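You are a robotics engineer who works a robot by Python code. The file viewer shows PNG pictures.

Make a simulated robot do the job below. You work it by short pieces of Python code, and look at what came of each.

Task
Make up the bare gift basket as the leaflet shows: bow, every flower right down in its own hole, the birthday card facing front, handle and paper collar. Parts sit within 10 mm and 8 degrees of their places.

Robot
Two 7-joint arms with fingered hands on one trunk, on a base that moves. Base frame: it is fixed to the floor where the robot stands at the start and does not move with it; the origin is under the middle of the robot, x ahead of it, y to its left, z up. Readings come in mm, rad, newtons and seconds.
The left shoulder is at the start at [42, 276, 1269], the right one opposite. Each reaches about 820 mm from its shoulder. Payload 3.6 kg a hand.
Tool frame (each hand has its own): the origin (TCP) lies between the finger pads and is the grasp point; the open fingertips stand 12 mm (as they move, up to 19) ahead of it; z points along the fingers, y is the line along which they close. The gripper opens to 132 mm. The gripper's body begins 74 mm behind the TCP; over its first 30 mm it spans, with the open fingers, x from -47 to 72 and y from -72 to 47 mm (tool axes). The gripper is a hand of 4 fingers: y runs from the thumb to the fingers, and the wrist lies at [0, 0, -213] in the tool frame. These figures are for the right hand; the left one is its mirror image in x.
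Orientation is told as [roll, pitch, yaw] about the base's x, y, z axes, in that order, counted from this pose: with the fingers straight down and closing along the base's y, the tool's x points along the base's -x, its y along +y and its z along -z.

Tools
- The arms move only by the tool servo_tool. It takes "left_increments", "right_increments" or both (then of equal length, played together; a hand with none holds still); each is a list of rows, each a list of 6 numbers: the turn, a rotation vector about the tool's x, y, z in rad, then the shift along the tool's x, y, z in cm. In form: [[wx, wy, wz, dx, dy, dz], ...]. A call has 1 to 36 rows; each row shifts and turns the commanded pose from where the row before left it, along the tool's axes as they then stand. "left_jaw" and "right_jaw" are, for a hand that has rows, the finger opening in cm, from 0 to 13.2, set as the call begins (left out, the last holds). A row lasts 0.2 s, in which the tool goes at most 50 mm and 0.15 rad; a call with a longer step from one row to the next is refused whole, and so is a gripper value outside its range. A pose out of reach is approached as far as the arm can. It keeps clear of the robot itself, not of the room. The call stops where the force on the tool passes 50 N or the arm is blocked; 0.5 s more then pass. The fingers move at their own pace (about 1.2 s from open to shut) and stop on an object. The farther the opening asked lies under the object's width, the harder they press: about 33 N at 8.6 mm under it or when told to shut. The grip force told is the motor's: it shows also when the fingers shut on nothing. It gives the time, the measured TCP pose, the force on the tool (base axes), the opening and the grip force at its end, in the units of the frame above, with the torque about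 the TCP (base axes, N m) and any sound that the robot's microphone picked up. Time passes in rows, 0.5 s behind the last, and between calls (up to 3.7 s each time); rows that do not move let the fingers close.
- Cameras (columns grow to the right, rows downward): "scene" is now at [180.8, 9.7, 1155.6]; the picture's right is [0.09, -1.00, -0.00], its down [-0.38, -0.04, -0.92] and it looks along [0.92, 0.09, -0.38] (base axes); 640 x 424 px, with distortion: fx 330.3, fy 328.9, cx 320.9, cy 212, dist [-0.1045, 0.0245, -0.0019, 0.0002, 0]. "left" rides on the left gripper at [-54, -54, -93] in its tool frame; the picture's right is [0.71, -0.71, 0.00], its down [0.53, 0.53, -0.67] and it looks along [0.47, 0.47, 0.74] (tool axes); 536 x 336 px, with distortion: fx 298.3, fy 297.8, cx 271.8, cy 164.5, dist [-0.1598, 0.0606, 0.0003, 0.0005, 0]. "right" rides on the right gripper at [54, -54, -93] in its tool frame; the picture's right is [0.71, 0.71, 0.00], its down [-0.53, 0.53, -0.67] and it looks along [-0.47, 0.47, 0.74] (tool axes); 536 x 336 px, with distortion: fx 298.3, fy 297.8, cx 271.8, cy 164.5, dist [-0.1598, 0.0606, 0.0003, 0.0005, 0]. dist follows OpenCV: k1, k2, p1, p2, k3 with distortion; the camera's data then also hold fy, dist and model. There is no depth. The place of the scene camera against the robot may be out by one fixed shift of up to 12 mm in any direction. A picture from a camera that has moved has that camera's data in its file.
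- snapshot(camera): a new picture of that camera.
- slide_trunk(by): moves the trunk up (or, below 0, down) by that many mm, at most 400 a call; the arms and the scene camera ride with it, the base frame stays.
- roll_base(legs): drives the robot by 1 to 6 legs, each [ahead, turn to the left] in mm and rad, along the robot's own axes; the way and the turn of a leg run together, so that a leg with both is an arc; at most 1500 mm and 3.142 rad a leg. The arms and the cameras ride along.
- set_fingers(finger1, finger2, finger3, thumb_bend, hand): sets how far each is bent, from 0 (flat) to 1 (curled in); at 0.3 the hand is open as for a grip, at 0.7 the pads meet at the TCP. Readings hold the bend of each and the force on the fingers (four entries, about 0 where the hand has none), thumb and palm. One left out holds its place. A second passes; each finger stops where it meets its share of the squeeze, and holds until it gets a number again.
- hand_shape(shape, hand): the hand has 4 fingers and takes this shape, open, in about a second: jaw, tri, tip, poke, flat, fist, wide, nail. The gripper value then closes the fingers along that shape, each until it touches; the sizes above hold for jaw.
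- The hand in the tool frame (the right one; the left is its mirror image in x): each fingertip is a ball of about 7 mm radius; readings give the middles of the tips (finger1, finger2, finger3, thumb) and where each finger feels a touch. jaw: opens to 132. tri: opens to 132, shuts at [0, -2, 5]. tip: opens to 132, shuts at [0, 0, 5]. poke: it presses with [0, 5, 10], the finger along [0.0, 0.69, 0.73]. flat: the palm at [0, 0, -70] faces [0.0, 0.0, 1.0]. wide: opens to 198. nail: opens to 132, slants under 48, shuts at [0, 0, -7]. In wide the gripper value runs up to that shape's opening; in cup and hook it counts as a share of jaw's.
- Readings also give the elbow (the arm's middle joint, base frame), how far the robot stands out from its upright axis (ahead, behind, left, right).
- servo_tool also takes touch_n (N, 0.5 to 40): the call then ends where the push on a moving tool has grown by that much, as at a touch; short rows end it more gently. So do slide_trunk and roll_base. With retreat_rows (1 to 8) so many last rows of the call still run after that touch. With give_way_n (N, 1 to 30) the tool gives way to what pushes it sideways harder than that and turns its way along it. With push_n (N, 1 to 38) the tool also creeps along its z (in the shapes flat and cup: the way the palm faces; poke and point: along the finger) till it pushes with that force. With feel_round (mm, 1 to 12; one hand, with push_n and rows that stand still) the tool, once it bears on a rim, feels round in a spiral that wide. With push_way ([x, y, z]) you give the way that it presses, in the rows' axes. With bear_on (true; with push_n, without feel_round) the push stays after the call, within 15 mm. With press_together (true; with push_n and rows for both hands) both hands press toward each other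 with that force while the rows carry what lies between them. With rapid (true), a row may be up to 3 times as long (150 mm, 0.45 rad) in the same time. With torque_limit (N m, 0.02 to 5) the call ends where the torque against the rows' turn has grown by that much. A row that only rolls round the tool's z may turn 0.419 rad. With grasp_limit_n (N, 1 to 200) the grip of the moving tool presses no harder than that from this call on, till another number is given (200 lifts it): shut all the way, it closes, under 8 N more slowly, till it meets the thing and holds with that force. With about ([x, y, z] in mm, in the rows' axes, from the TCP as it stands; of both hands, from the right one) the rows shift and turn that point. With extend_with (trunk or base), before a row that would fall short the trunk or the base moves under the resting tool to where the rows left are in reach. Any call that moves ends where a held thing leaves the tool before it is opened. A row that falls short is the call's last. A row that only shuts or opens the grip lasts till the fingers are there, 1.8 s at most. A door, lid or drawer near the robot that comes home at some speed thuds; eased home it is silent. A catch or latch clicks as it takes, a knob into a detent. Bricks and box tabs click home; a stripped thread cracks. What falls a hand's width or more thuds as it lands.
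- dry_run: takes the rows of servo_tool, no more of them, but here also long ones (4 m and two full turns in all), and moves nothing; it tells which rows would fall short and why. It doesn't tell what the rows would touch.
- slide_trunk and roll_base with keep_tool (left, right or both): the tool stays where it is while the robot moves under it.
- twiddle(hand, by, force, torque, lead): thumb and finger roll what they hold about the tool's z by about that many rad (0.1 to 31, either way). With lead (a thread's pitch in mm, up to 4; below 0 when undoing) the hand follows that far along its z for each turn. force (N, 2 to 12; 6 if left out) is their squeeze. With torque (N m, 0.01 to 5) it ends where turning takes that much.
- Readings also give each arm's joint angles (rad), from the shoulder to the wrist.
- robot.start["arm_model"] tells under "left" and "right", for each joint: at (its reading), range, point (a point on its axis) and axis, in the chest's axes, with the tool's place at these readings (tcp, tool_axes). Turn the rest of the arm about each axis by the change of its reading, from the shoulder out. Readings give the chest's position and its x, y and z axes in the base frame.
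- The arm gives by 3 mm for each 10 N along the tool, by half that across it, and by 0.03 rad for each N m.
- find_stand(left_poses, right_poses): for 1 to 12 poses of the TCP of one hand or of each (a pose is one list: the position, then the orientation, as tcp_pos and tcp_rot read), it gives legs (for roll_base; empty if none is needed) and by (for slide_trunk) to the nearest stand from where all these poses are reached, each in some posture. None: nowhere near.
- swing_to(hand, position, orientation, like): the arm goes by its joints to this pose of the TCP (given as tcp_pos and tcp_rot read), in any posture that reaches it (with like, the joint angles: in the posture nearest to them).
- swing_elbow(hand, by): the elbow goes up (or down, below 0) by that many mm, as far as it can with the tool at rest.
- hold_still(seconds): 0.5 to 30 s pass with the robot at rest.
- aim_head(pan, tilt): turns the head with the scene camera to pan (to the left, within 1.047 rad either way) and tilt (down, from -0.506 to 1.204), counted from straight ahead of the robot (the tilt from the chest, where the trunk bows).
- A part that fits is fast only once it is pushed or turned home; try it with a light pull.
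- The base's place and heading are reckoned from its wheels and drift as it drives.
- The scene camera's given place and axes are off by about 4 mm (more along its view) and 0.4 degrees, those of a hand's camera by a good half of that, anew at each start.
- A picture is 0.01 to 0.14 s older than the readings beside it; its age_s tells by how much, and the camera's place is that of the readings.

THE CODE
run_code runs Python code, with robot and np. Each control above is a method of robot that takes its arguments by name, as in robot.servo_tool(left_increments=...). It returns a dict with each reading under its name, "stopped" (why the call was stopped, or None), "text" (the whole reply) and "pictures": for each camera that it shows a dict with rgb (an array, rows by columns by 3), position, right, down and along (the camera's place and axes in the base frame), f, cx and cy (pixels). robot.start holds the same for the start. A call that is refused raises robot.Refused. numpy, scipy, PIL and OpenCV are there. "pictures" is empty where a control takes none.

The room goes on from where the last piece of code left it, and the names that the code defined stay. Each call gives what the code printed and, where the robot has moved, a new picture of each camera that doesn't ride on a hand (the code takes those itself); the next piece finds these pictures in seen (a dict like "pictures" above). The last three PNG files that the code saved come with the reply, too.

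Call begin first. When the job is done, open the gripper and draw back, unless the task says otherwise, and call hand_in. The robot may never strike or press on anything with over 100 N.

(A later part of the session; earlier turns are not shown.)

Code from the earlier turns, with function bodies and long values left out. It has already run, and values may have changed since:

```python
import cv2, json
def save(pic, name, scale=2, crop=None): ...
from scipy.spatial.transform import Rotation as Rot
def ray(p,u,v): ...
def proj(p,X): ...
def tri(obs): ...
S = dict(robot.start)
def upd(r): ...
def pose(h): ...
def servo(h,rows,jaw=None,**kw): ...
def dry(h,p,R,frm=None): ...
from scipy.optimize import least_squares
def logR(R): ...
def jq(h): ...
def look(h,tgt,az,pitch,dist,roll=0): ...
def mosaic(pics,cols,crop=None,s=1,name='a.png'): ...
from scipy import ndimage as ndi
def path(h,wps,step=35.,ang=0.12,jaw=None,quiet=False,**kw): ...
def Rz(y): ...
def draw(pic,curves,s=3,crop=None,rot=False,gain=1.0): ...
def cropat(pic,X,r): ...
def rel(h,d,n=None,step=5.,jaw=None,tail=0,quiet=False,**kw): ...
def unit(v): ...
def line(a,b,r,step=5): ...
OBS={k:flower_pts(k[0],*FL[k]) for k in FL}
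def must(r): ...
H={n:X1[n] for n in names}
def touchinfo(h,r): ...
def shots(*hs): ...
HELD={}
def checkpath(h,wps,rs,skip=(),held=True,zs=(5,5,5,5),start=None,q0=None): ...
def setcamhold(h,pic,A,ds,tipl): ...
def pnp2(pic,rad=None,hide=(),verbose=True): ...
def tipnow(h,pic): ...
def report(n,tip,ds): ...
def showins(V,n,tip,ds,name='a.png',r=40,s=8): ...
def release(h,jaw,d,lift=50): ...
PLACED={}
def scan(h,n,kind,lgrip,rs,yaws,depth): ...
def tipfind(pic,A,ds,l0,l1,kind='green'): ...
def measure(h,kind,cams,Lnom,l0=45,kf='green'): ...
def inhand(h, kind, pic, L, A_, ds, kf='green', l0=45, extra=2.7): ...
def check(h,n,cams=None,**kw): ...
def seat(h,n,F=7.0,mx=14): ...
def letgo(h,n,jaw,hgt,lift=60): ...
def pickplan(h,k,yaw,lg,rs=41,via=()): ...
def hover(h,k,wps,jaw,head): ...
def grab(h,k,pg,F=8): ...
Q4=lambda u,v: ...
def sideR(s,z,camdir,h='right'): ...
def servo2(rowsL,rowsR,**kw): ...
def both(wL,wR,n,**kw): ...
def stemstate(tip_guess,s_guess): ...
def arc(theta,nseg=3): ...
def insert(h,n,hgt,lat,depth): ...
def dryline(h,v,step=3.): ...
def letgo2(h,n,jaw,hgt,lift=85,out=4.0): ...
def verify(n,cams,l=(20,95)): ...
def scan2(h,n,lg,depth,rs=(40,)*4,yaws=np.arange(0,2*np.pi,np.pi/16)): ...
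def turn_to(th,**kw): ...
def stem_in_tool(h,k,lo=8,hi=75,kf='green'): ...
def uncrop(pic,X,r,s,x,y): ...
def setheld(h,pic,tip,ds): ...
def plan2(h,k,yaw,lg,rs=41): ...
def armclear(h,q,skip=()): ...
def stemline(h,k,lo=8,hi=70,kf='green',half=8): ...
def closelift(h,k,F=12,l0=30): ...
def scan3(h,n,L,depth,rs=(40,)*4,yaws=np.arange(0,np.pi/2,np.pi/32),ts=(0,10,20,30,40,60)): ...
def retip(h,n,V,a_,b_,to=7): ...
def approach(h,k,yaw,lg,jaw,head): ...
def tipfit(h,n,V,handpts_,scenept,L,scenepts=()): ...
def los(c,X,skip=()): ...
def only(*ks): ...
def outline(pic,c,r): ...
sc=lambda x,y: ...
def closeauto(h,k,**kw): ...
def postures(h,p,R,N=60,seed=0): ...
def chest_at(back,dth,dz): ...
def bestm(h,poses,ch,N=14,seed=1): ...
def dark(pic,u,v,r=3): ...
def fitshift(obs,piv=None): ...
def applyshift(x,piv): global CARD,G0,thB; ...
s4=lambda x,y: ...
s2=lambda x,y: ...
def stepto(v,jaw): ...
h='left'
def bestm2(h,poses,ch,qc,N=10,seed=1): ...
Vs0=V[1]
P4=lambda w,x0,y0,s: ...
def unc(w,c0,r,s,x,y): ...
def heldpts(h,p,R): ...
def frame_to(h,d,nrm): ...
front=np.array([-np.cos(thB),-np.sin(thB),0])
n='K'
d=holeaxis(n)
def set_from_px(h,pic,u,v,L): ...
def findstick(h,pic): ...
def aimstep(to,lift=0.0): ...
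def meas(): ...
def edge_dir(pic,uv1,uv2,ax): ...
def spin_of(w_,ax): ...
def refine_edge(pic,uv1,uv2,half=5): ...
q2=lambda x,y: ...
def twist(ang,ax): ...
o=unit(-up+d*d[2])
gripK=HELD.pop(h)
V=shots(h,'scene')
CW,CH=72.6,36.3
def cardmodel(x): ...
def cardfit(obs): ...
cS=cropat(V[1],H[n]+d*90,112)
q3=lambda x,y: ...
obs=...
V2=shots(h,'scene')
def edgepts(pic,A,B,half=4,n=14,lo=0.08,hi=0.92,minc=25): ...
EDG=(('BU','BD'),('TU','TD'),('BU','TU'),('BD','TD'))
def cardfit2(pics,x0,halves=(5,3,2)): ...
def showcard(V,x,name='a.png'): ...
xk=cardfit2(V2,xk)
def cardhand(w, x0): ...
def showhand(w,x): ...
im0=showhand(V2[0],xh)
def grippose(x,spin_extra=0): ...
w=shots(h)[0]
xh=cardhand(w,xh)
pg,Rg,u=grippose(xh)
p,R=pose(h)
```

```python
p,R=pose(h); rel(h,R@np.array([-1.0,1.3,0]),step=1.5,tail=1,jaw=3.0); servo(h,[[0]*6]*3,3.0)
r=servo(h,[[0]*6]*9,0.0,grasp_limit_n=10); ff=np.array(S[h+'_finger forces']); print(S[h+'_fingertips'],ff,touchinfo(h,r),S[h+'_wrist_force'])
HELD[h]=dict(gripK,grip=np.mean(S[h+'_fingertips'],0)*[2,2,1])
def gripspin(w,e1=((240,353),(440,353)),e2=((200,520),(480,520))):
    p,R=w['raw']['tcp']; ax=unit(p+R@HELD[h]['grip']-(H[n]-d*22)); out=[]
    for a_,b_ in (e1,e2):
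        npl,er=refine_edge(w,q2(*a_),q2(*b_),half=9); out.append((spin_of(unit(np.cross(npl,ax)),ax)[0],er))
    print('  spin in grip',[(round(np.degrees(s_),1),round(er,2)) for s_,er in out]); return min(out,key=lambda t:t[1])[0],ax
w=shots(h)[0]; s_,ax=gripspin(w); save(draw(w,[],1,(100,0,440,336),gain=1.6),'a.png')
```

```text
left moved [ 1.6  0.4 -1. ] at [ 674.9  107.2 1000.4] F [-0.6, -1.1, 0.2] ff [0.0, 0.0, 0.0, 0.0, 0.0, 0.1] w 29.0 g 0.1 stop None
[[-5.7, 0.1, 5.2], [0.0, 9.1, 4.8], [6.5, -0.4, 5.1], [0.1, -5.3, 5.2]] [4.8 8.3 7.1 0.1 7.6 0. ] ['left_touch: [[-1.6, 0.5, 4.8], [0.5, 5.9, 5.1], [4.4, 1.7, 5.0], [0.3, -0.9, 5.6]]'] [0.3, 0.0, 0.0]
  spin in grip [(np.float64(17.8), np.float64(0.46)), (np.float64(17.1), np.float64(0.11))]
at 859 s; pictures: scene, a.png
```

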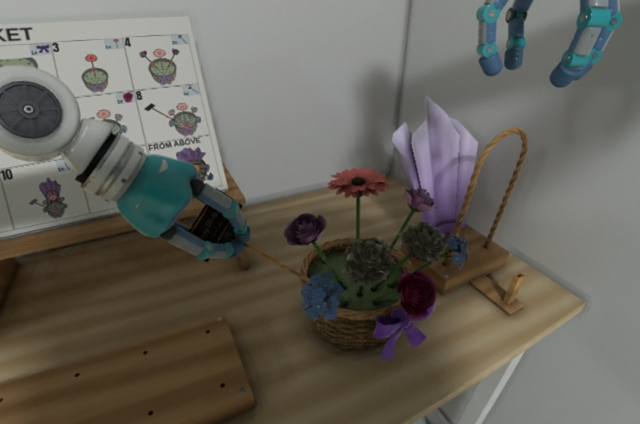

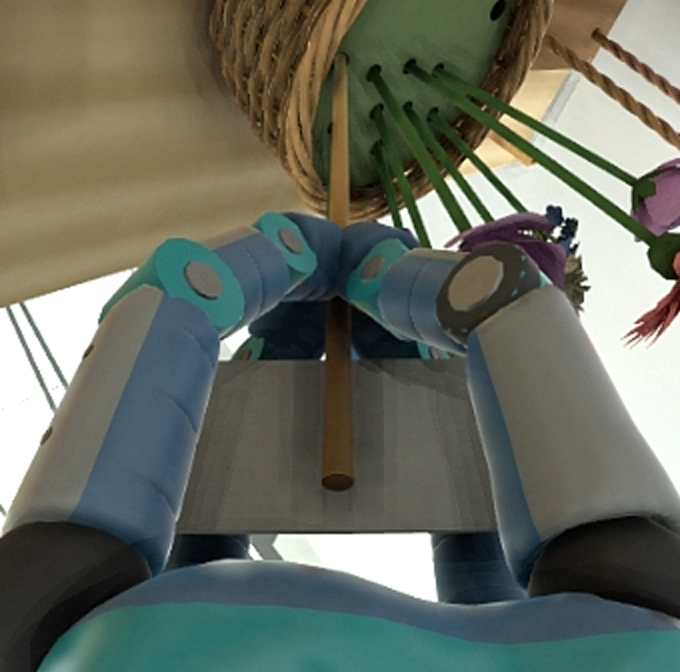

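```python
twist(-s_,ax)
w=shots(h)[0]; s2_,ax=gripspin(w,((240,360),(440,360)),((200,533),(480,533)))
if abs(s2_)>np.radians(2.5): twist(-s2_,ax); w=shots(h)[0]; s2_,ax=gripspin(w,((240,360),(440,360)),((200,533),(480,533)))
im0=draw(w,[],2,(100,0,440,336),gain=1.6)
servo(h,[[0]*6]*10,8.5); HELD.pop(h)
V=shots(h,'scene'); x0=xh.copy(); x0[2]=0; xh2=cardhand(V[0],x0); mosaic([im0,showhand(V[0],xh2)],2,None,1,'a.png')
```

```text
left at [ 673.5  107.2 1001.8] err [-1.2  0.6  1.2] angerr 0.3 F [0.1, -2.1, 1.5] w 0.0 stop None q [ 1.05  0.65 -1.24  1.52 -1.56  0.7   0.33]
  spin in grip [(np.float64(9.1), np.float64(0.21)), (np.float64(9.2), np.float64(0.18))]
left at [ 673.1  108.3 1002.4] err [-0.4  0.8  0.1] angerr 0.18 F [0.3, -2.1, 1.2] w 0.0 stop None q [ 1.04  0.65 -1.24  1.51 -1.55  0.71  0.16]
  spin in grip [(np.float64(6.2), np.float64(0.27)), (np.float64(5.8), np.float64(0.17))]
  hand: droop [ 3.1 -2.7] spin 2.1 depth 46.2 off [-0.1 -0.1 -0. ] med res 1.21 n [4, 5, 19]
at 867 s; pictures: scene, a.png
```

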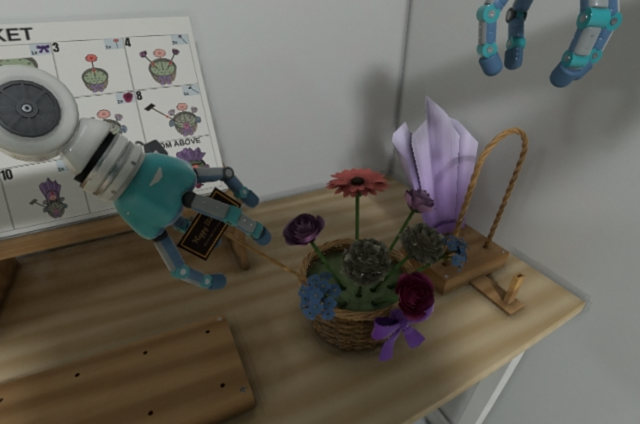

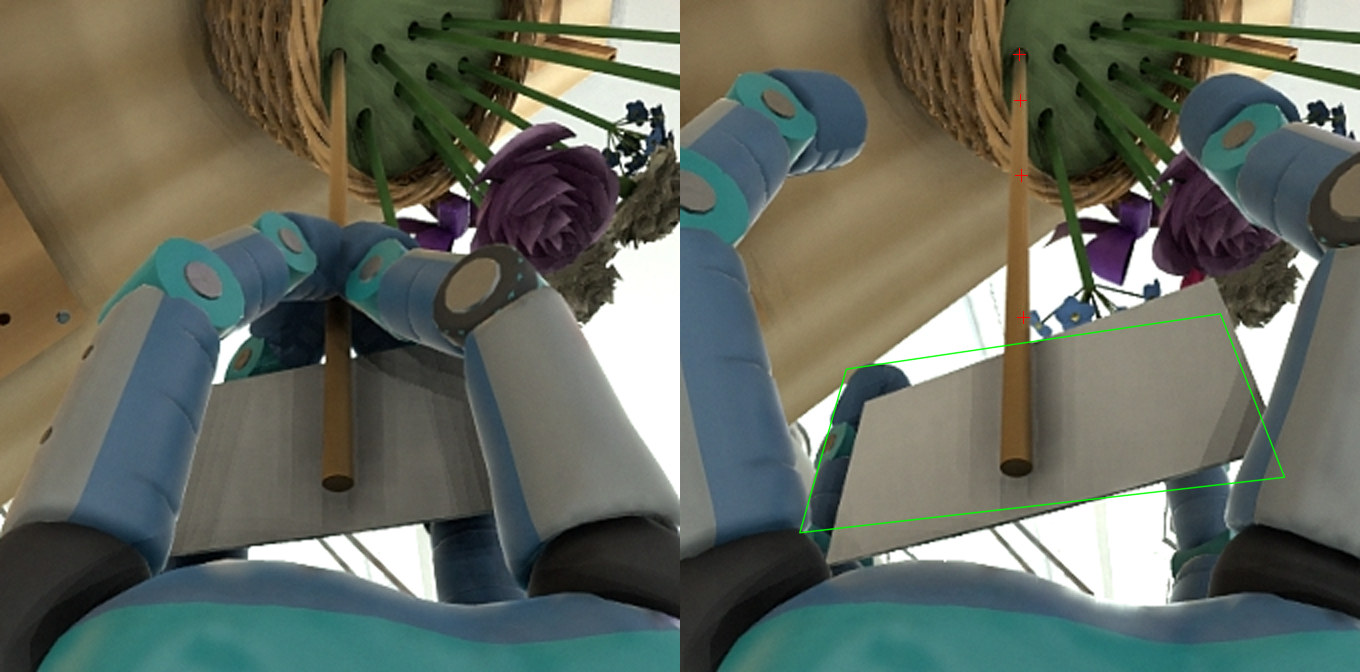

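```python
def cardmeas(w,x0):
    best=None
    for s0 in np.radians([-20,-10,0,10,20]):
        x=x0.copy(); x[2]=s0; C=cardmodel(x)[2]; sc_=0
        for a_,b_ in EDG: sc_+=len(edgepts(w,C[a_]+x[4:],C[b_]+x[4:],half=6,n=20,minc=40))
        if best is None or sc_>best[0]: best=(sc_,x)
    return cardhand(w,best[1])
x0=xh.copy(); x0[2]=np.radians(16); xh=cardhand(V[0],x0)
def regrip(xh,F=12):
    pg,Rg,u=grippose(xh); p,R=pose(h)
    if np.linalg.norm(pg-p)>2: must(rel(h,pg-p,step=3,touch_n=2,quiet=True))
    must(path(h,[(pg,Rg)],step=3,ang=0.1,quiet=True))
    w=shots(h)[0]; xh=cardhand(w,xh); pg,Rg,u=grippose(xh); p,R=pose(h); e=R.T@(pg-p)+[1.0,2.6,0]; print('  correct',e.round(1))
    rel(h,R@e,step=1.5,tail=3,jaw=3.0,quiet=True)
    r=servo(h,[[0]*6]*9,0.0,grasp_limit_n=F); print(S[h+'_fingertips'],S[h+'_finger forces'],S[h+'_wrist_force'])
    HELD[h]=dict(gripK,grip=np.mean(S[h+'_fingertips'],0)*[2,2,1]); return xh
xh=regrip(xh)
E0=(((240,357),(440,357)),((200,527),(480,527)))
s_,ax=gripspin(shots(h)[0],*E0)
rel(h,-o*5,step=1.5,tail=2)
s_,ax=gripspin(shots(h)[0],*E0)
twist(np.radians(-6)-s_,ax)
w=shots(h)[0]; s2_,ax=gripspin(w,*E0); save(draw(w,[],1,(100,0,440,336),gain=1.6),'a.png')
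```

```text
hand: droop [ 3.6 -2.1] spin 17.6 depth 45.1 off [2.6 0.1 0.5] med res 0.1 n [18, 20, 17, 20]
  hand: droop [ 3.6 -1.7] spin 17.6 depth 44.6 off [4.6 0.6 0.1] med res 0.09 n [18, 20, 17, 16]
  correct [0.4 2.8 0.2]
[[-5.8, -0.1, 5.0], [0.6, 4.9, 3.8], [5.9, -0.2, 5.4], [-0.1, -7.9, 4.0]] [10.5, 10.6, 11.1, 0.1, 12.0, 0.1] [-0.1, -0.1, 0.3]
  spin in grip [(np.float64(17.3), np.float64(0.01)), (np.float64(17.6), np.float64(0.12))]
left moved [-0.3 -1.9  4.8] at [ 673.2  106.7 1004.5] F [-0.4, -1.3, 0.5] ff [10.8, 9.5, 11.3, 0.0, 12.4, 0.0] w 3.1 g 11.5 stop None
  spin in grip [(np.float64(16.5), np.float64(0.13)), (np.float64(16.6), np.float64(0.12))]
left at [ 673.2  107.9 1002.4] err [-0.4  0.9 -1.7] angerr 0.41 F [0.1, -0.5, -0.4] w 3.0 stop None q [ 1.05  0.64 -1.23  1.49 -1.52  0.74  0.18]
  spin in grip [(np.float64(-6.4), np.float64(0.01)), (np.float64(-6.5), np.float64(0.12))]
at 880 s; pictures: scene, a.png
```

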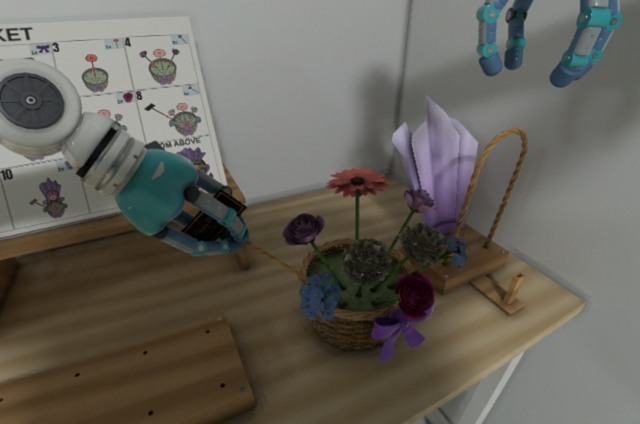

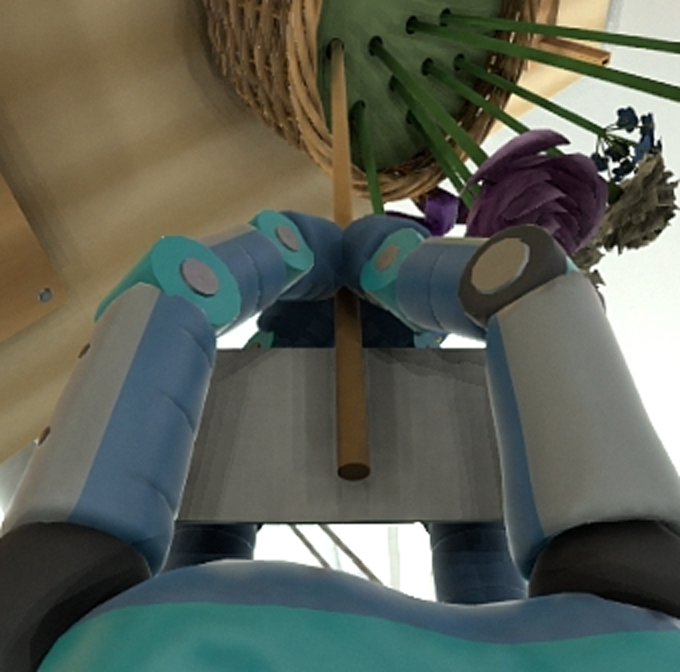

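```python
rel(h,o*2.0,step=1,tail=2)
s2_,ax=gripspin(shots(h)[0],*E0)
servo(h,[[0]*6]*10,8.5); HELD.pop(h)
V=shots(h,'scene'); xh2=cardmeas(V[0],xh); save(showhand(V[0],xh2)[::1],'a.png',1) if False else mosaic([showhand(V[0],xh2)],1,None,1,'a.png')
```

```text
left moved [ 0.4  0.7 -0.4] at [ 673.5  108.4 1002.1] F [0.9, 0.6, 0.1] ff [10.3, 8.3, 10.9, 0.1, 13.1, 0.1] w 3.5 g 12.3 stop None
  spin in grip [(np.float64(-6.7), np.float64(0.12)), (np.float64(-7.0), np.float64(0.16))]
  hand: droop [ 2.6 -3.5] spin -18.3 depth 42.5 off [ 0.   0.4 -0.1] med res 1.56 n [12, 8, 15, 2]
at 885 s; pictures: scene, a.png
```

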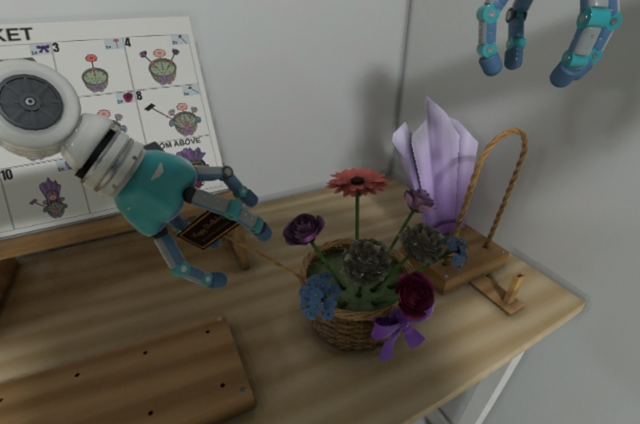

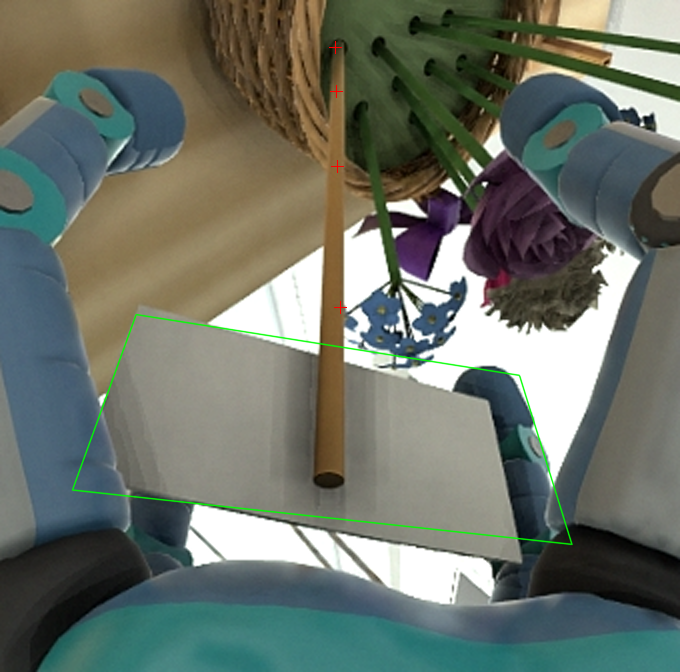

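```python
x0=xh.copy(); x0[2]=np.radians(-27); x0[1]=0; xh2=cardhand(V[0],x0); xs=cardfit2(V,xh2)
u=cardmodel(xh2)[0]; must(rel(h,u*85,step=6,touch_n=2))
def card_obs(x):
    u,nr,C=cardmodel(x); w=unit(C['BU']-C['BD']); b=(C['BU']+C['BD'])/2
    return np.vstack([line(H[n],b+u*28,2.5)]+[line(b+u*l-w*34,b+u*l+w*34,4) for l in (3,18,33)])
OBS['pK']=card_obs(xh2)
# leaflet panel centres from the earlier scene picture
nl=unit(np.cross([0.1,-1,0],[140,14,250])); P0=np.array([860,280,965.])
def onleaf(w,u_,v_): o_,D_=ray(w,u_,v_); return o_+D_*((P0-o_)@nl)/(D_@nl)
ptop=onleaf(Vs0,150+460/3,40+465/3); pfin=onleaf(Vs0,150+275/3,40+468/3); print(ptop,pfin,nl)
tgt=(ptop+pfin)/2
for roll in (0,np.pi):
  for dist in (170,):
    pv,Rv=look(h,tgt,0.1,0.52,dist,roll); print(roll,pv.round(),Rv[:,2].round(2),'tip to leaflet',abs((pv-P0)@nl).round()); checkpath(h,[(pose(h)[0]+[0,0,70],pose(h)[1]),(pv,Rv)],(10,)*4)
```

```text
hand: droop [ 3.5 -1. ] spin -27.4 depth 45.8 off [ 3.3 -0.2  1.3] med res 0.05 n [18, 18, 20, 2]
droop [ 3.6 -1.3] spin -27.2 depth 46.7 total 27.6 med res 0.27 offs [ 2.5  0.2  2.3  0.  -0.3 -0. ]
left moved [ 0.2 59.  62.4] at [ 673.6  167.3 1064.6] F [-1.5, 0.2, -0.1] ff [0.0, 0.1, 0.0, 0.1, 0.0, 0.0] w 84.6 g 0.1 stop None
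[ 893.059  148.045 1000.12 ] [ 884.797  252.641 1004.005] [-0.867 -0.087  0.49 ]
0 [ 845.  197. 1023.] [ 0.31  0.03 -0.95] tip to leaflet 49.0
   [ 674.  167. 1135.] (32.5, 'pK') ikerr 0.0 jm 0.77 q [ 1.16  0.92 -1.09  1.75 -1.36  0.9   0.27] wrist [ 677.  313. 1289.]
   [ 845.  197. 1023.] (69.1, 'pK') ikerr 10.4 jm 0.02 q [ 1.17  0.08 -0.28  0.62 -2.84  1.45  2.98] wrist [ 795.  197. 1227.]
3.141592653589793 [ 849.  195. 1030.] [0.97 0.1  0.21] tip to leaflet 49.0
   [ 674.  167. 1135.] (32.5, 'pK') ikerr 0.0 jm 0.77 q [ 1.16  0.92 -1.09  1.75 -1.36  0.9   0.27] wrist [ 677.  313. 1289.]
   [ 849.  195. 1030.] (-26.3, 'pK') ikerr 2.9 jm 0.02 q [ 1.35 -0.03 -2.55  0.81 -2.84  1.49  1.88] wrist [642. 174. 985.]
at 889 s; pictures: scene
```

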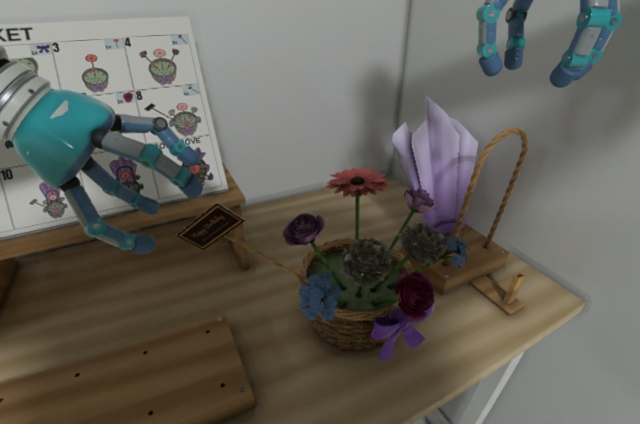

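```python
found=[]
def walk(x,name,dep=0):
    if isinstance(x,dict) and 'rgb' in x and 'position' in x:
        try:
            c=np.array(x['position']); v=ptop-c
            if v@np.array(x['along'])>0:
                uv=proj(x,ptop)[0]; Hh,Ww=np.asarray(x['rgb']).shape[:2]
                if 20<uv[0]<Ww-20 and 20<uv[1]<Hh-20 and unit(v)@np.array(x['along'])>0.65: found.append((np.linalg.norm(v)/abs(unit(v)@nl)**.5,name,x))
        except Exception as e: pass
    elif isinstance(x,dict) and dep<2:
        for k_,v in list(x.items()): walk(v,f'{name}[{k_}]',dep+1)
    elif isinstance(x,(list,tuple)) and dep<2 and len(x)<50:
        for i,v in enumerate(x): walk(v,f'{name}[{i}]',dep+1)
for k_,v in list(globals().items()):
    if k_ not in ('found',) and not k_.startswith('__'): walk(v,k_)
found.sort(key=lambda t:t[0]); print([(round(a_),b_) for a_,b_,_ in found[:8]])
def rectify(w,c,half=55,s=7):
    ex=unit(np.cross([0,0,1.],nl)); ex*=np.sign(-ex[1]); ey=unit(np.cross(nl,ex)); ey*=-np.sign(ey[2]); g=(np.arange(2*half*s)/s-half); X=c+g[None,:,None]*ex+g[:,None,None]*ey
    uv=proj(w,X.reshape(-1,3)).reshape(len(g),len(g),2).astype(np.float32); return cv2.remap(np.asarray(w['rgb']),uv[...,0],uv[...,1],cv2.INTER_CUBIC)
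mosaic([rectify(found[i][2],ptop,50,6) for i in range(min(4,len(found)))],2,None,1,'a.png')
```

```text
[(206, 'LP[c2][0]'), (231, 'LP[c]'), (246, 'LP[b]'), (259, 'LP[4]'), (300, 'lp1'), (436, 'VIEWS[14][0]'), (436, 'FV[2]'), (443, 'Ve')]
at 889 s; pictures: a.png
```

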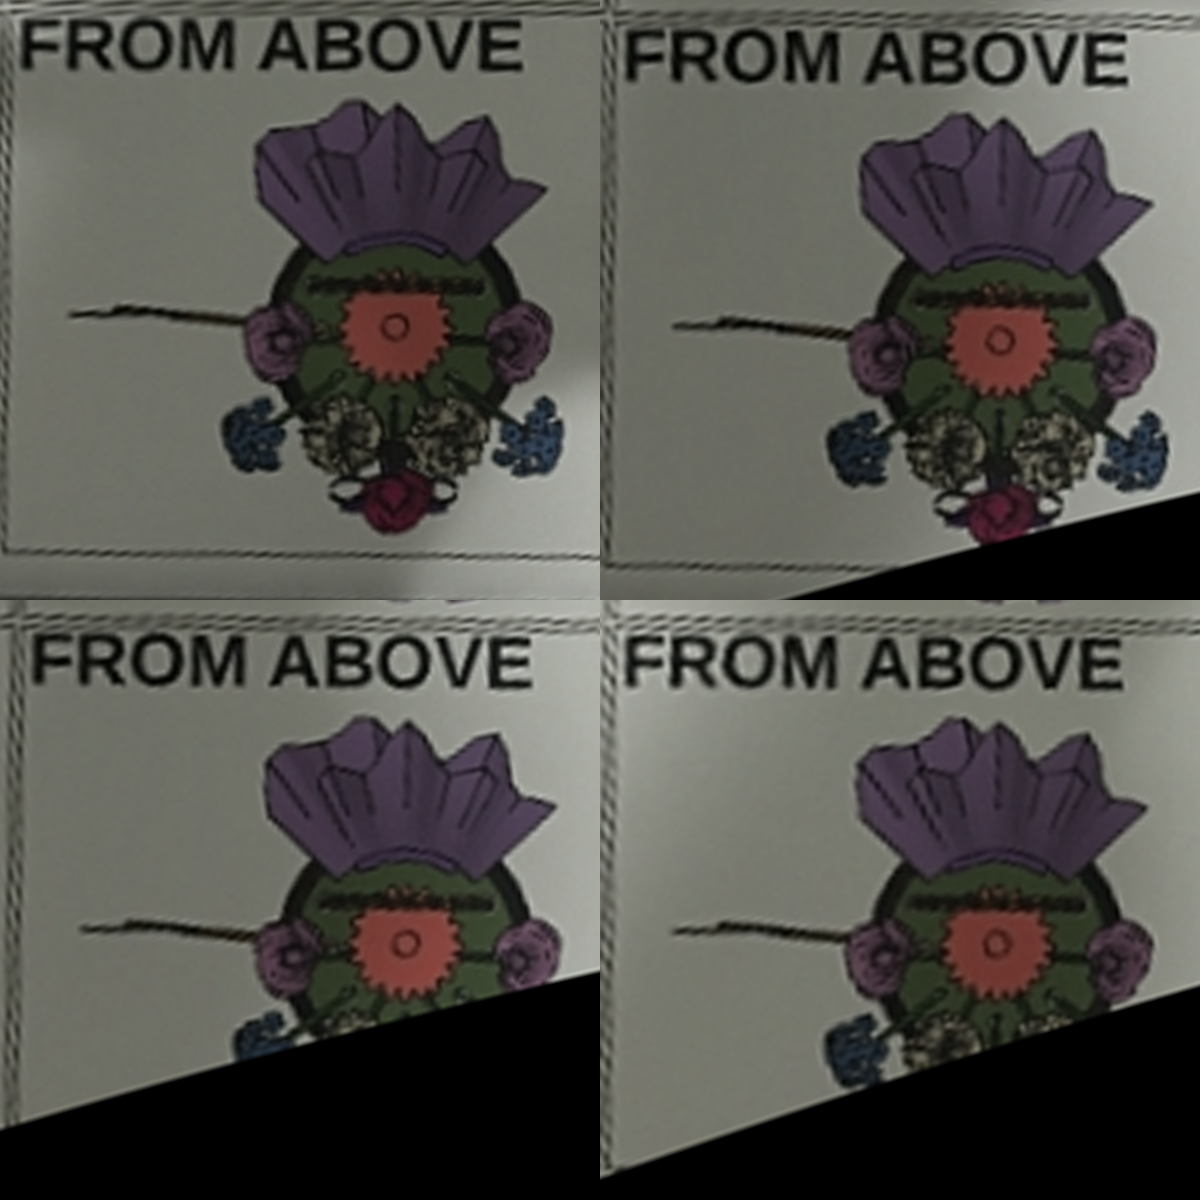

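```python
xh=xh2
pg,Rg,u=grippose(xh); p,R=pose(h)
must(path(h,[(pg+u*80,Rg)],step=5,ang=0.1)); must(rel(h,pg-pose(h)[0],step=5,touch_n=2))
def meanF(rows=4):
    servo(h,[[0]*6]*rows); return np.array(S[h+'_mean force'])
def bed(F0,lim=0.6,n_=10):
    lx=np.cross(d,o)
    for i in range(n_):
        p,R=pose(h); servo(h,[[0,0,0,*map(float,R.T@(o*0.9)/10)]]+[[0]*6]*4); F=np.array(S[h+'_mean force'])-F0; print('   bed',i,(F@-o).round(2),(F@lx).round(2),(F@d).round(2))
        if F@-o>lim: break
xh=regrip(xh,F=10)
s_,ax=gripspin(shots(h)[0],*E0)
rel(h,-o*4.5,step=1.5,tail=2); F0=meanF(6); print(F0)
s_,ax=gripspin(shots(h)[0],*E0)
twist(np.radians(-2)-s_,ax); s_,ax=gripspin(shots(h)[0],*E0)
bed(F0); w=shots(h)[0]; s_,ax=gripspin(w,*E0); save(draw(w,[],1,(100,0,440,336),gain=1.6),'a.png')
```

```text
left at [ 671.2  163.2 1060.6] err [-1.  -0.7  0.1] angerr 0.22 F [-0.3, -0.4, 0.9] w 84.6 stop None q [ 1.05  0.86 -1.15  1.72 -1.51  0.79 -0.12]
left moved [  2.3 -52.9 -58.3] at [ 673.5  110.3 1002.3] F [0.8, 0.0, -0.9] ff [0.0, 0.1, 0.0, 0.0, 0.1, 0.1] w 84.6 g 0.1 stop None
  hand: droop [ 3.7 -0.8] spin -27.1 depth 46.1 off [ 3.8 -1.3  2. ] med res 0.07 n [14, 20, 16, 13]
  correct [ 1.5  3.1 -0.8]
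[[-6.7, 0.3, 4.6], [0.0, 5.3, 6.3], [5.8, -0.5, 5.6], [0.4, -7.8, 4.6]] [6.1, 8.1, 6.7, 0.0, 8.7, 0.1] [-0.2, 0.0, 0.0]
  spin in grip [(np.float64(-28.5), np.float64(5.07)), (np.float64(-24.2), np.float64(2.2))]
left moved [-1.4 -2.9  3.5] at [ 670.7  108.7 1004.9] F [-0.7, -0.2, -0.7] ff [5.9, 7.9, 6.0, 0.0, 8.9, 0.0] w 0.3 g 7.4 stop None
[-0.11 -0.12 -0.21]
  spin in grip [(np.float64(-27.9), np.float64(5.71)), (np.float64(-25.7), np.float64(2.52))]
left at [ 670.5  106.7 1003.8] err [ 0.2 -1.8 -1.3] angerr 0.48 F [0.1, 0.8, 0.5] w 0.3 stop None q [ 1.04  0.65 -1.23  1.54 -1.61  0.72  0.3 ]
  spin in grip [(np.float64(-17.1), np.float64(2.19)), (np.float64(-4.3), np.float64(3.09))]
   bed 0 -0.14 -0.12 1.42
   bed 1 0.1 -0.29 1.9
   bed 2 0.28 -0.06 1.21
   bed 3 0.96 0.01 1.31
  spin in grip [(np.float64(-21.6), np.float64(2.7)), (np.float64(-10.6), np.float64(3.27))]
at 913 s; pictures: scene, a.png
```

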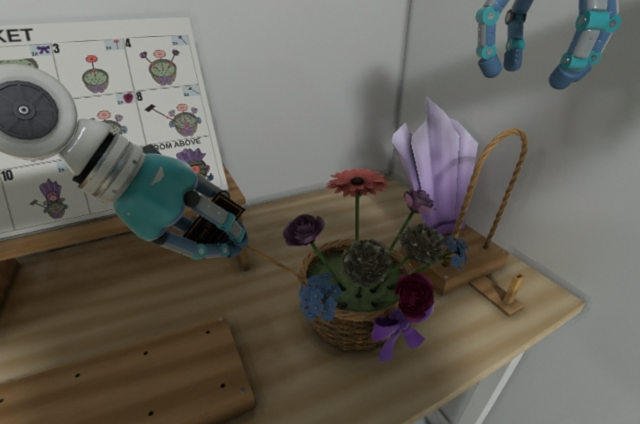

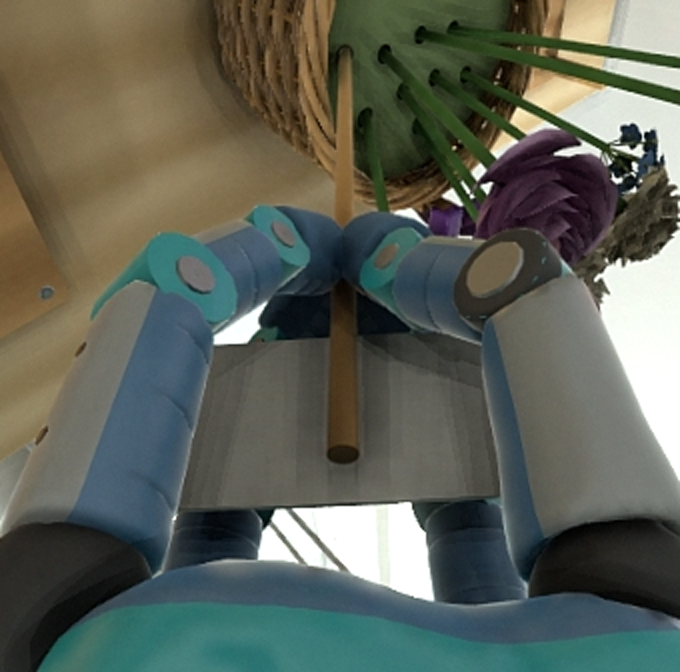

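```python
def findedge(w,u0,u1,vc,dv=18,sl=0.42):
    g=np.log(np.asarray(w['rgb']).astype(float).sum(-1)+30); gy=np.abs(ndi.gaussian_filter(g,0.8,order=(1,0))); us_=np.arange(u0,u1+1); uc=(u0+u1)/2; best=(0,)
    for m in np.arange(-sl,sl,0.008):
        for v_ in np.arange(vc-dv,vc+dv,0.5):
            sc_=np.minimum(ndi.map_coordinates(gy,[v_+m*(us_-uc),us_],order=1),0.12).mean()
            if sc_>best[0]: best=(sc_,(u0,v_+m*(u0-uc)),(u1,v_+m*(u1-uc)))
    return best
def gripspin(w,*a):
    p,R=w['raw']['tcp']; ax=unit(p+R@HELD[h]['grip']-(H[n]-d*22)); out=[]
    for u0,u1,vc in ((212,328,174),(198,338,259)):
        sc_,a_,b_=findedge(w,u0,u1,vc); npl,er=refine_edge(w,a_,b_,half=2); out.append((spin_of(unit(np.cross(npl,ax)),ax)[0],er))
    print('  spin in grip',[(float(round(np.degrees(s_),1)),float(round(er,2))) for s_,er in out]); return min(out,key=lambda t:t[1])[0],ax
s_,ax=gripspin(w)
```

```text
spin in grip [(1.1, 0.18), (0.4, 0.24)]
at 913 s; pictures: none, as the robot has not moved
```

```python
gK=HELD[h]['grip'].copy()
def freespin(w):
    p,R=w['raw']['tcp']; ax=unit(p+R@gK-(H[n]-d*22)); out=[]
    for u0,u1,vc in ((212,328,174),(205,335,257)):
        sc_,a_,b_=findedge(w,u0,u1,vc,sl=0.6); npl,er=refine_edge(w,a_,b_,half=2); out.append((float(round(np.degrees(spin_of(unit(np.cross(npl,ax)),ax)[0]),1)),float(round(er,2))))
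    return out
def release_watch(N=4):
    ws=[]
    for i in range(N):
        servo(h,[[0]*6]*(1 if i<2 else 6),2.2 if i<2 else 8.5); ws.append((S['time_s'],shots(h)[0]))
    for t,w in ws: print(t,freespin(w))
    mosaic([draw(w,[],1,(130,60,410,300),gain=1.6) for t,w in ws],4,None,1,'a.png'); return ws
ws=release_watch(); HELD.pop(h)
```

```text
914.2 [(1.1, 0.12), (1.4, 0.1)]
915.0 [(1.1, 0.1), (1.4, 0.13)]
917.5 [(1.4, 0.14), (1.2, 0.13)]
919.3 [(1.4, 0.14), (1.2, 0.13)]
at 920 s; pictures: scene, a.png
```

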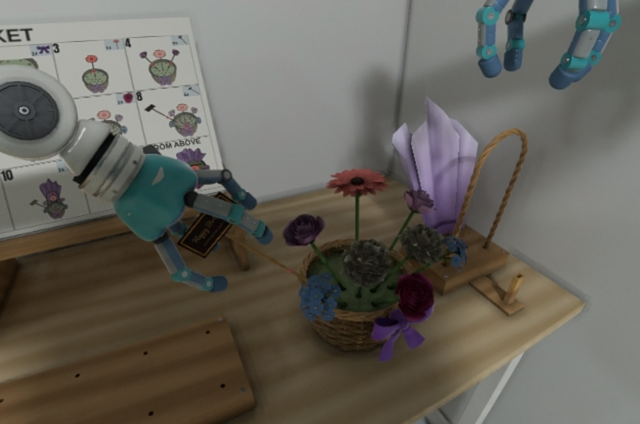

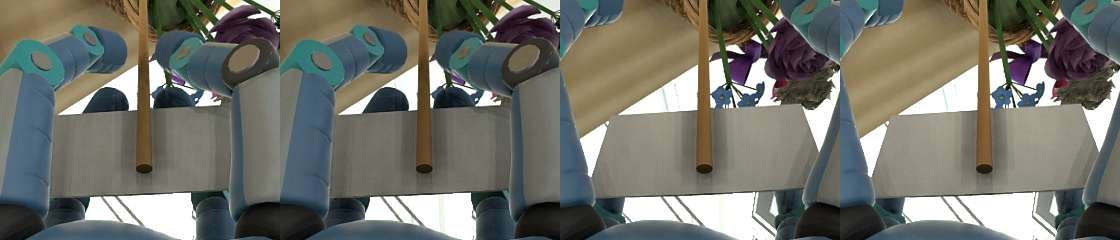

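```python
upd(robot.hold_still(seconds=25)); V=shots(h,'scene'); print(freespin(V[0]))
x0=xh.copy(); x0[2]=np.radians(1.3); xh=cardhand(V[0],x0); OBS['pK']=card_obs(xh)
u=cardmodel(xh)[0]; must(rel(h,u*90,step=6,touch_n=2))
V=shots(h,'scene'); xs=cardfit2([V[1]],xh,halves=(3,2)); showcard(V,xs); PLACED['K']=xh
```

```text
[(1.4, 0.17), (1.2, 0.13)]
  hand: droop [ 3.  -1.1] spin 0.9 depth 45.0 off [4.3 0.3 0.2] med res 0.35 n [17, 19, 14, 17]
left moved [-2.2 60.6 67.1] at [ 668.3  170.3 1068.1] F [0.1, 0.0, -0.5] ff [0.0, 0.0, 0.0, 0.0, 0.0, 0.0] w 84.3 g 0.1 stop None
droop [ 2.8 -1.6] spin 2.3 depth 47.1 total 3.9 med res 0.01 offs [ 0. -0.  0.]
at 950 s; pictures: scene, a.png
```

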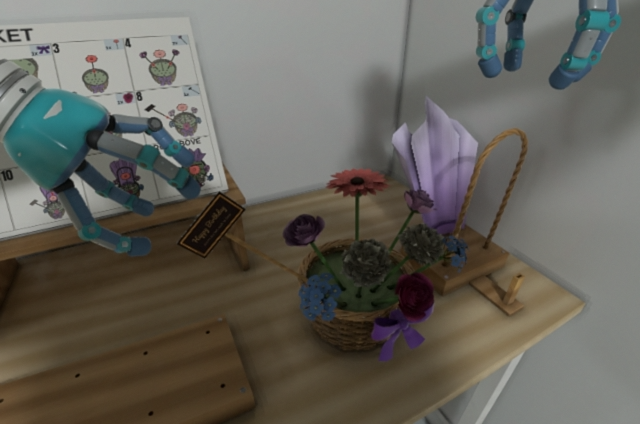

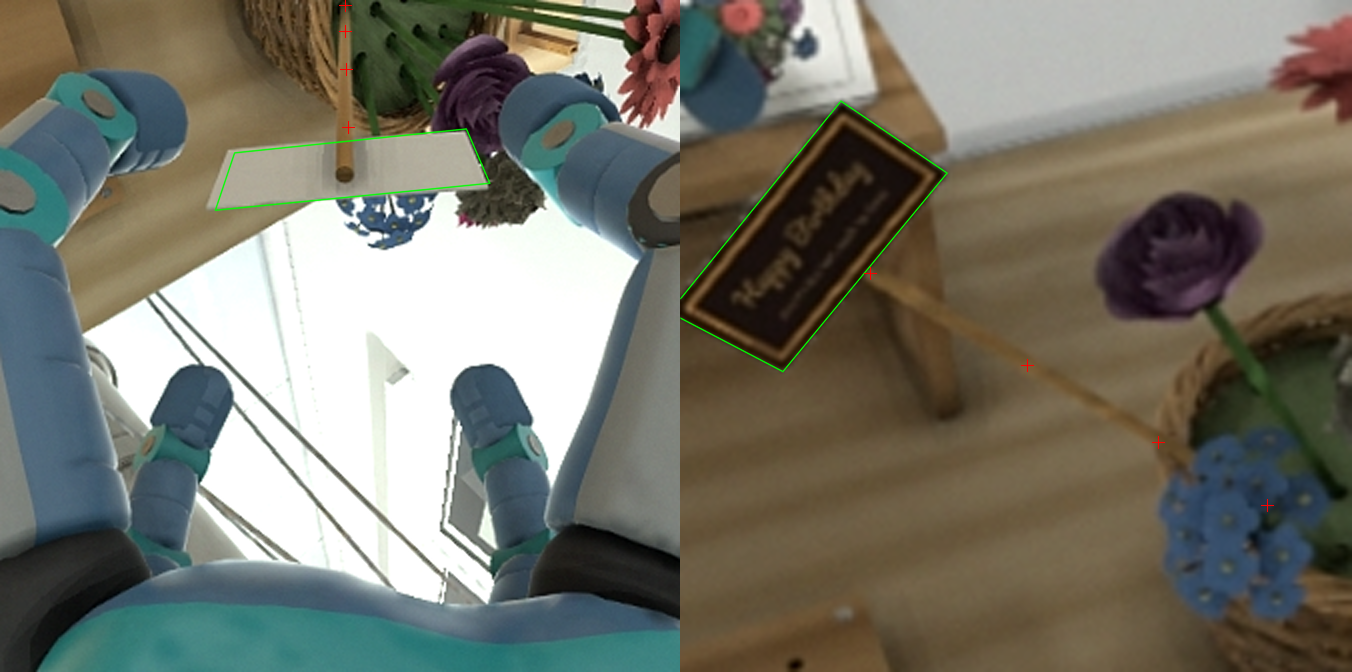

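```python
p,R=pose('left'); must(path('left',[(p+[-10,30,50],R),(np.array([580,330,1230.]),Rz(0.3))],step=25))
h='right'; p,R=pose(h); print(p,jq(h))
wps=[(np.array([590,-290,1150.]),Rz(-0.65))]; checkpath(h,wps,(73,)*4); r=dry(h,[w[0] for w in wps],[w[1] for w in wps]); assert 'every row' in r['text']
must(path(h,wps,step=25,jaw=13.2)); upd(robot.aim_head(pan=-0.6,tilt=0.45))
HV=shots(h,'scene'); print(S['right_elbow'])
mosaic([draw(HV[0],[],2,None,gain=1.4,rot=True)],1,None,1,'a.png'); mosaic([draw(HV[1],[],3,(180,60,460,380),gain=1.4)],1,None,1,'b.png')
```

```text
left at [ 580.9  332.5 1229.9] err [ 0.9  2.5 -0.1] angerr 0.59 F [0.0, -0.3, 0.3] w 84.4 stop None q [ 1.52  1.2  -1.09  2.12 -1.26  1.67  0.18]
[ 578.9 -171.1 1188.1] [ 1.471  1.178 -1.218  1.847 -1.391  1.6    1.194]
   [ 590. -290. 1150.] (71.4, 'handle') ikerr 0.0 jm 0.32 q [ 1.39  1.33 -1.33  1.66 -1.41  1.49  2.68] wrist [ 590. -290. 1363.]
every row is in reach
right fingertips at the last pose, as now bent (base frame): [[560.0, -268.0, 1146.0], [614.0, -260.0, 1145.0], [620.0, -314.0, 1145.0], [567.0, -322.0, 1145.0]]
right at [ 593.  -291.9 1149.6] err [ 3.  -1.9 -0.4] angerr 0.38 F [0.1, 0.2, -0.5] w 130.1 stop None q [ 1.4   1.33 -1.33  1.65 -1.4   1.5   2.68]
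[319.5, -393.5, 1383.0]
at 958 s; pictures: scene, a.png, b.png
```

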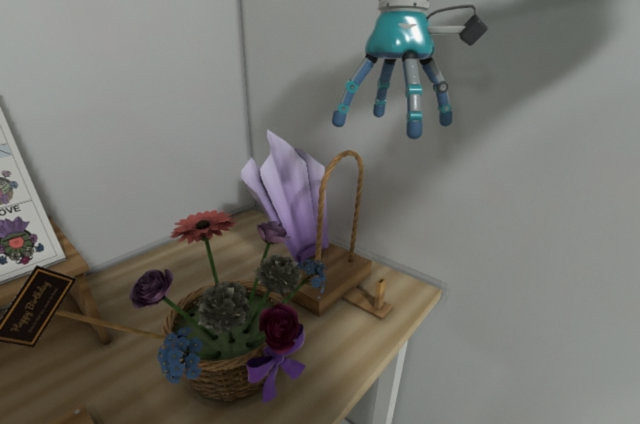

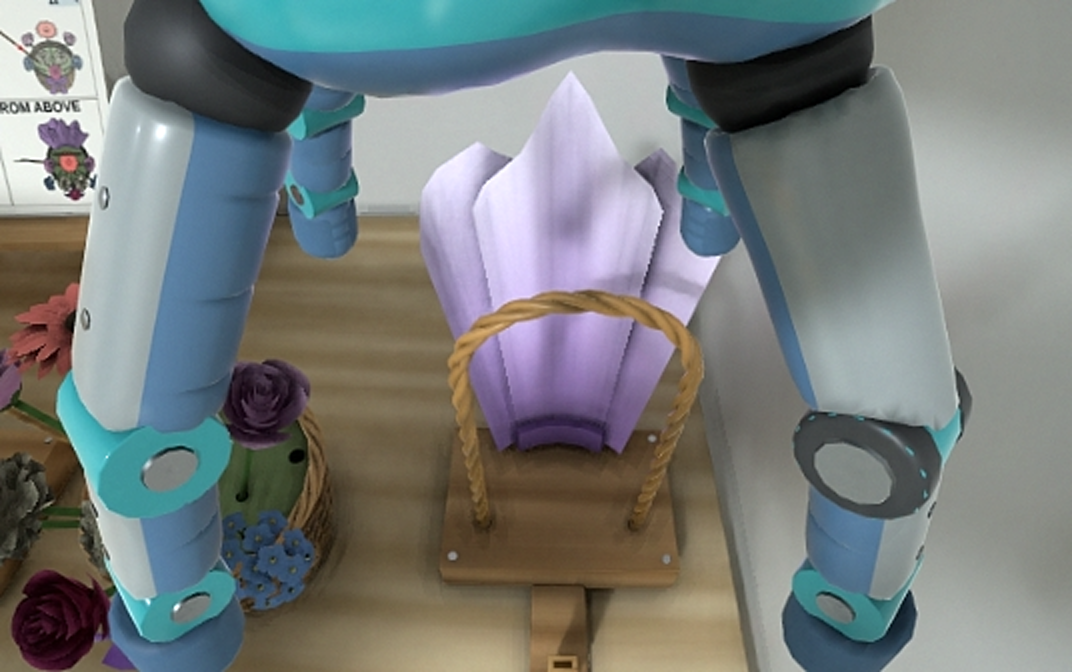

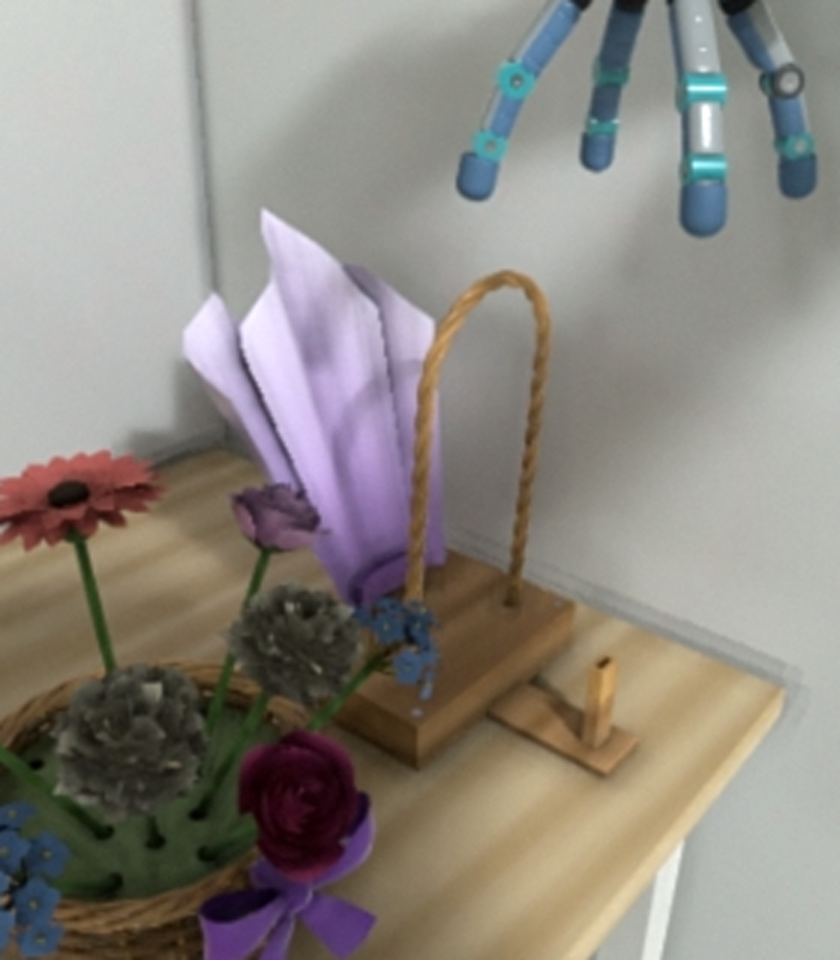

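```python
wps=[(np.array([620,-240,1170.]),Rz(0.9)),(np.array([680,-190,1160.]),Rz(2.5)),(np.array([735,-170,1130.]),Rz(4.0))]
checkpath(h,wps,(73,)*4); r=dry(h,[w[0] for w in wps],[w[1] for w in wps]); assert 'every row' in r['text']
must(path(h,wps,step=25,ang=0.14)); HV2=shots(h,'scene')
mosaic([draw(HV2[0],[],2,None,gain=1.4,rot=True)],1,None,1,'a.png')
```

```text
[ 620. -240. 1170.] (67.1, 'handle') ikerr 0.0 jm 0.41 q [ 1.44  1.18 -1.26  1.59 -1.43  1.58  1.22] wrist [ 620. -240. 1383.]
   [ 680. -190. 1160.] (73.4, 'handle') ikerr 0.0 jm 0.4 q [ 1.46  0.92 -1.25  1.32 -1.49  1.61 -0.39] wrist [ 680. -190. 1373.]
   [ 735. -170. 1130.] (62.8, 'handle') ikerr 0.0 jm 0.4 q [ 1.48  0.68 -1.26  0.95 -1.55  1.58 -2.03] wrist [ 735. -170. 1343.]
every row is in reach
right fingertips at the last pose, as now bent (base frame): [[780.0, -114.0, 1127.0], [788.0, -217.0, 1127.0], [685.0, -225.0, 1126.0], [677.0, -122.0, 1126.0]]
right at [ 732.2 -168.2 1131.3] err [-2.8  1.8  1.3] angerr 0.35 F [-0.7, 0.0, 0.1] w 130.1 stop None q [ 1.48  0.7  -1.25  1.   -1.55  1.59 -2.01]
at 966 s; pictures: scene, a.png
```

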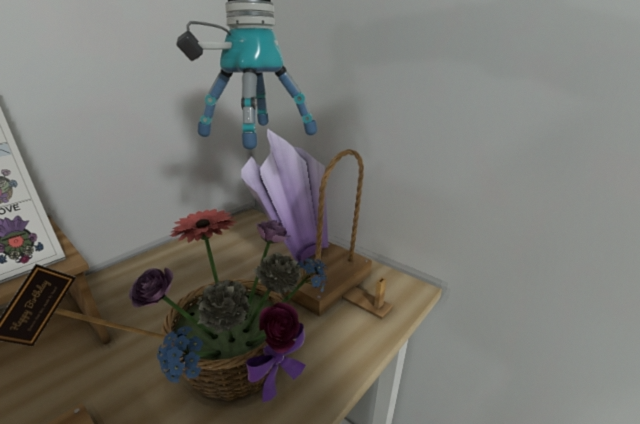

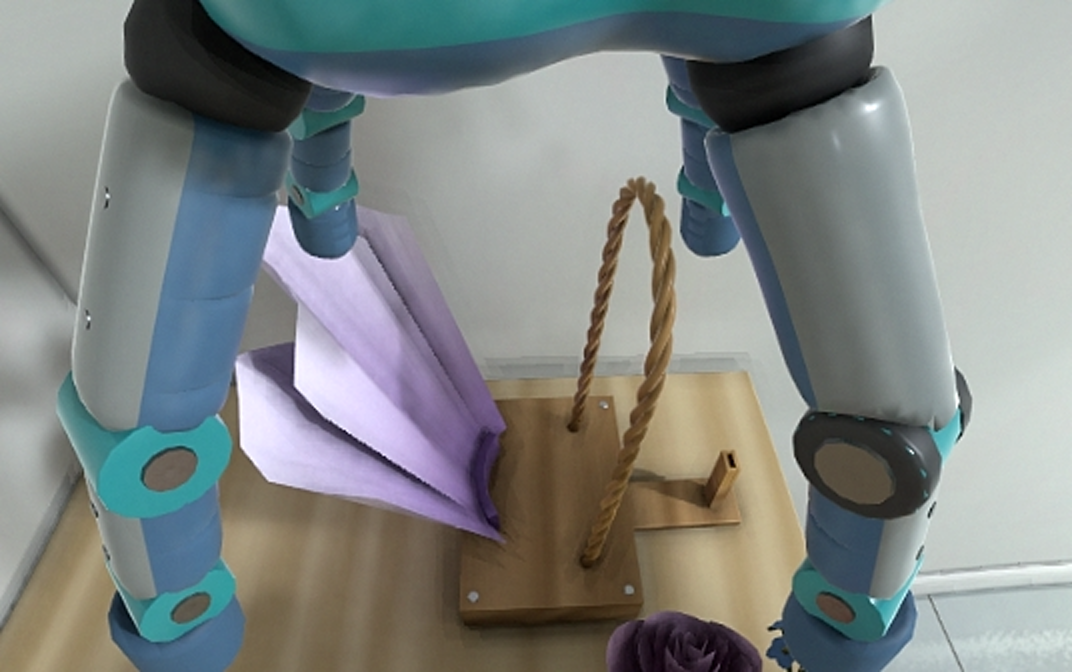

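```python
ur=lambda w:(lambda x,y:(w,535-((x+.5)/2-.5),335-((y+.5)/2-.5)))
pf,pd=ur(HV[0]),ur(HV2[0]); psn=P4(HV[1],180,60,3)
fL,e1=tri([pf(483,526),pd(588,563)]); fR,e2=tri([pf(636,526),pd(572,428),psn(512,603)]); print(fL,e1,fR,e2,np.linalg.norm(fL-fR))
for a_,b_,c_ in (((452,556),(629,590),(418,713)),((667,559),(604,406),(561,603))): print('screw',tri([pf(*a_),pd(*b_),psn(*c_)]))
def arch(c,Rm,ht,b,W2=55.4,N=40,dep=0):
    t=np.linspace(0,np.pi,N); A_=np.c_[np.zeros(N),W2*np.cos(t),ht-b+b*np.sin(t)]; z=np.linspace(-dep,ht-b,25)
    P=np.vstack([np.c_[0*z,0*z+W2,z],A_,np.c_[0*z,0*z-W2,z[::-1]]]); return c+P@Rm.T
pts=[pf(*x) for x in [(483,520),(474,470),(466,420),(459,375),(470,340),(500,318),(540,305),(580,302),(620,305),(660,322),(690,350),(665,450),(645,505)]]
pts+=[pd(*x) for x in [(590,558),(610,505),(632,440),(652,380),(662,320),(661,250),(650,205),(575,420),(588,360),(600,300),(615,235)]]
pts+=[psn(*x) for x in [(414,595),(419,500),(425,400),(440,340),(470,298),(505,278),(535,295),(543,340),(535,430),(524,520),(514,595)]]
rays=[ray(*x) for x in pts]
def dist_poly(P,o_,D_):
    v=P-o_; q=v-np.outer(v@D_,D_); a_=q[:-1]; b_=q[1:]-q[:-1]; t=np.clip(-(a_*b_).sum(1)/((b_*b_).sum(1)+1e-9),0,1); return np.linalg.norm(a_+t[:,None]*b_,axis=1).min()
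c0=(fL+fR)/2
def hm(x): return arch(np.array([x[0],x[1],c0[2]]),Rot.from_euler('zyx',x[2:5][::1]).as_matrix(),x[5],x[6],x[7])
s=least_squares(lambda x:np.array([dist_poly(hm(x),*r_) for r_ in rays]),[c0[0],c0[1],0.1,-0.03,0,240,55,55.4],x_scale=[1,1,.01,.01,.01,1,1,1],loss='soft_l1'); xH=s.x; print(xH.round(3),np.abs(s.fun).mean().round(2),c0)
P=hm(xH); mosaic([draw(w,[(P,(0,255,0))],2,(120,0,420,336),gain=1.4,rot=True) for w in (HV[0],HV2[0])],2,None,1,'a.png'); print('top',P[45],P[44])
```

```text
[ 696.161 -245.681  830.906] [0.3, 0.3] [ 709.614 -357.174  833.405] [1.2, 2.5, 1.9] 112.32932567075186
screw (array([ 668.746, -228.049,  836.044]), [0.7, 1.8, 1.3])
screw (array([ 684.568, -379.395,  835.469]), [1.3, 3.0, 2.0])
[ 701.787 -302.318    0.11    -0.062    0.004  248.199   55.769   55.551] 0.46 [ 702.887 -301.428  832.155]
top [ 686.769 -305.474 1079.844] [ 686.279 -301.028 1079.831]
at 966 s; pictures: a.png
```

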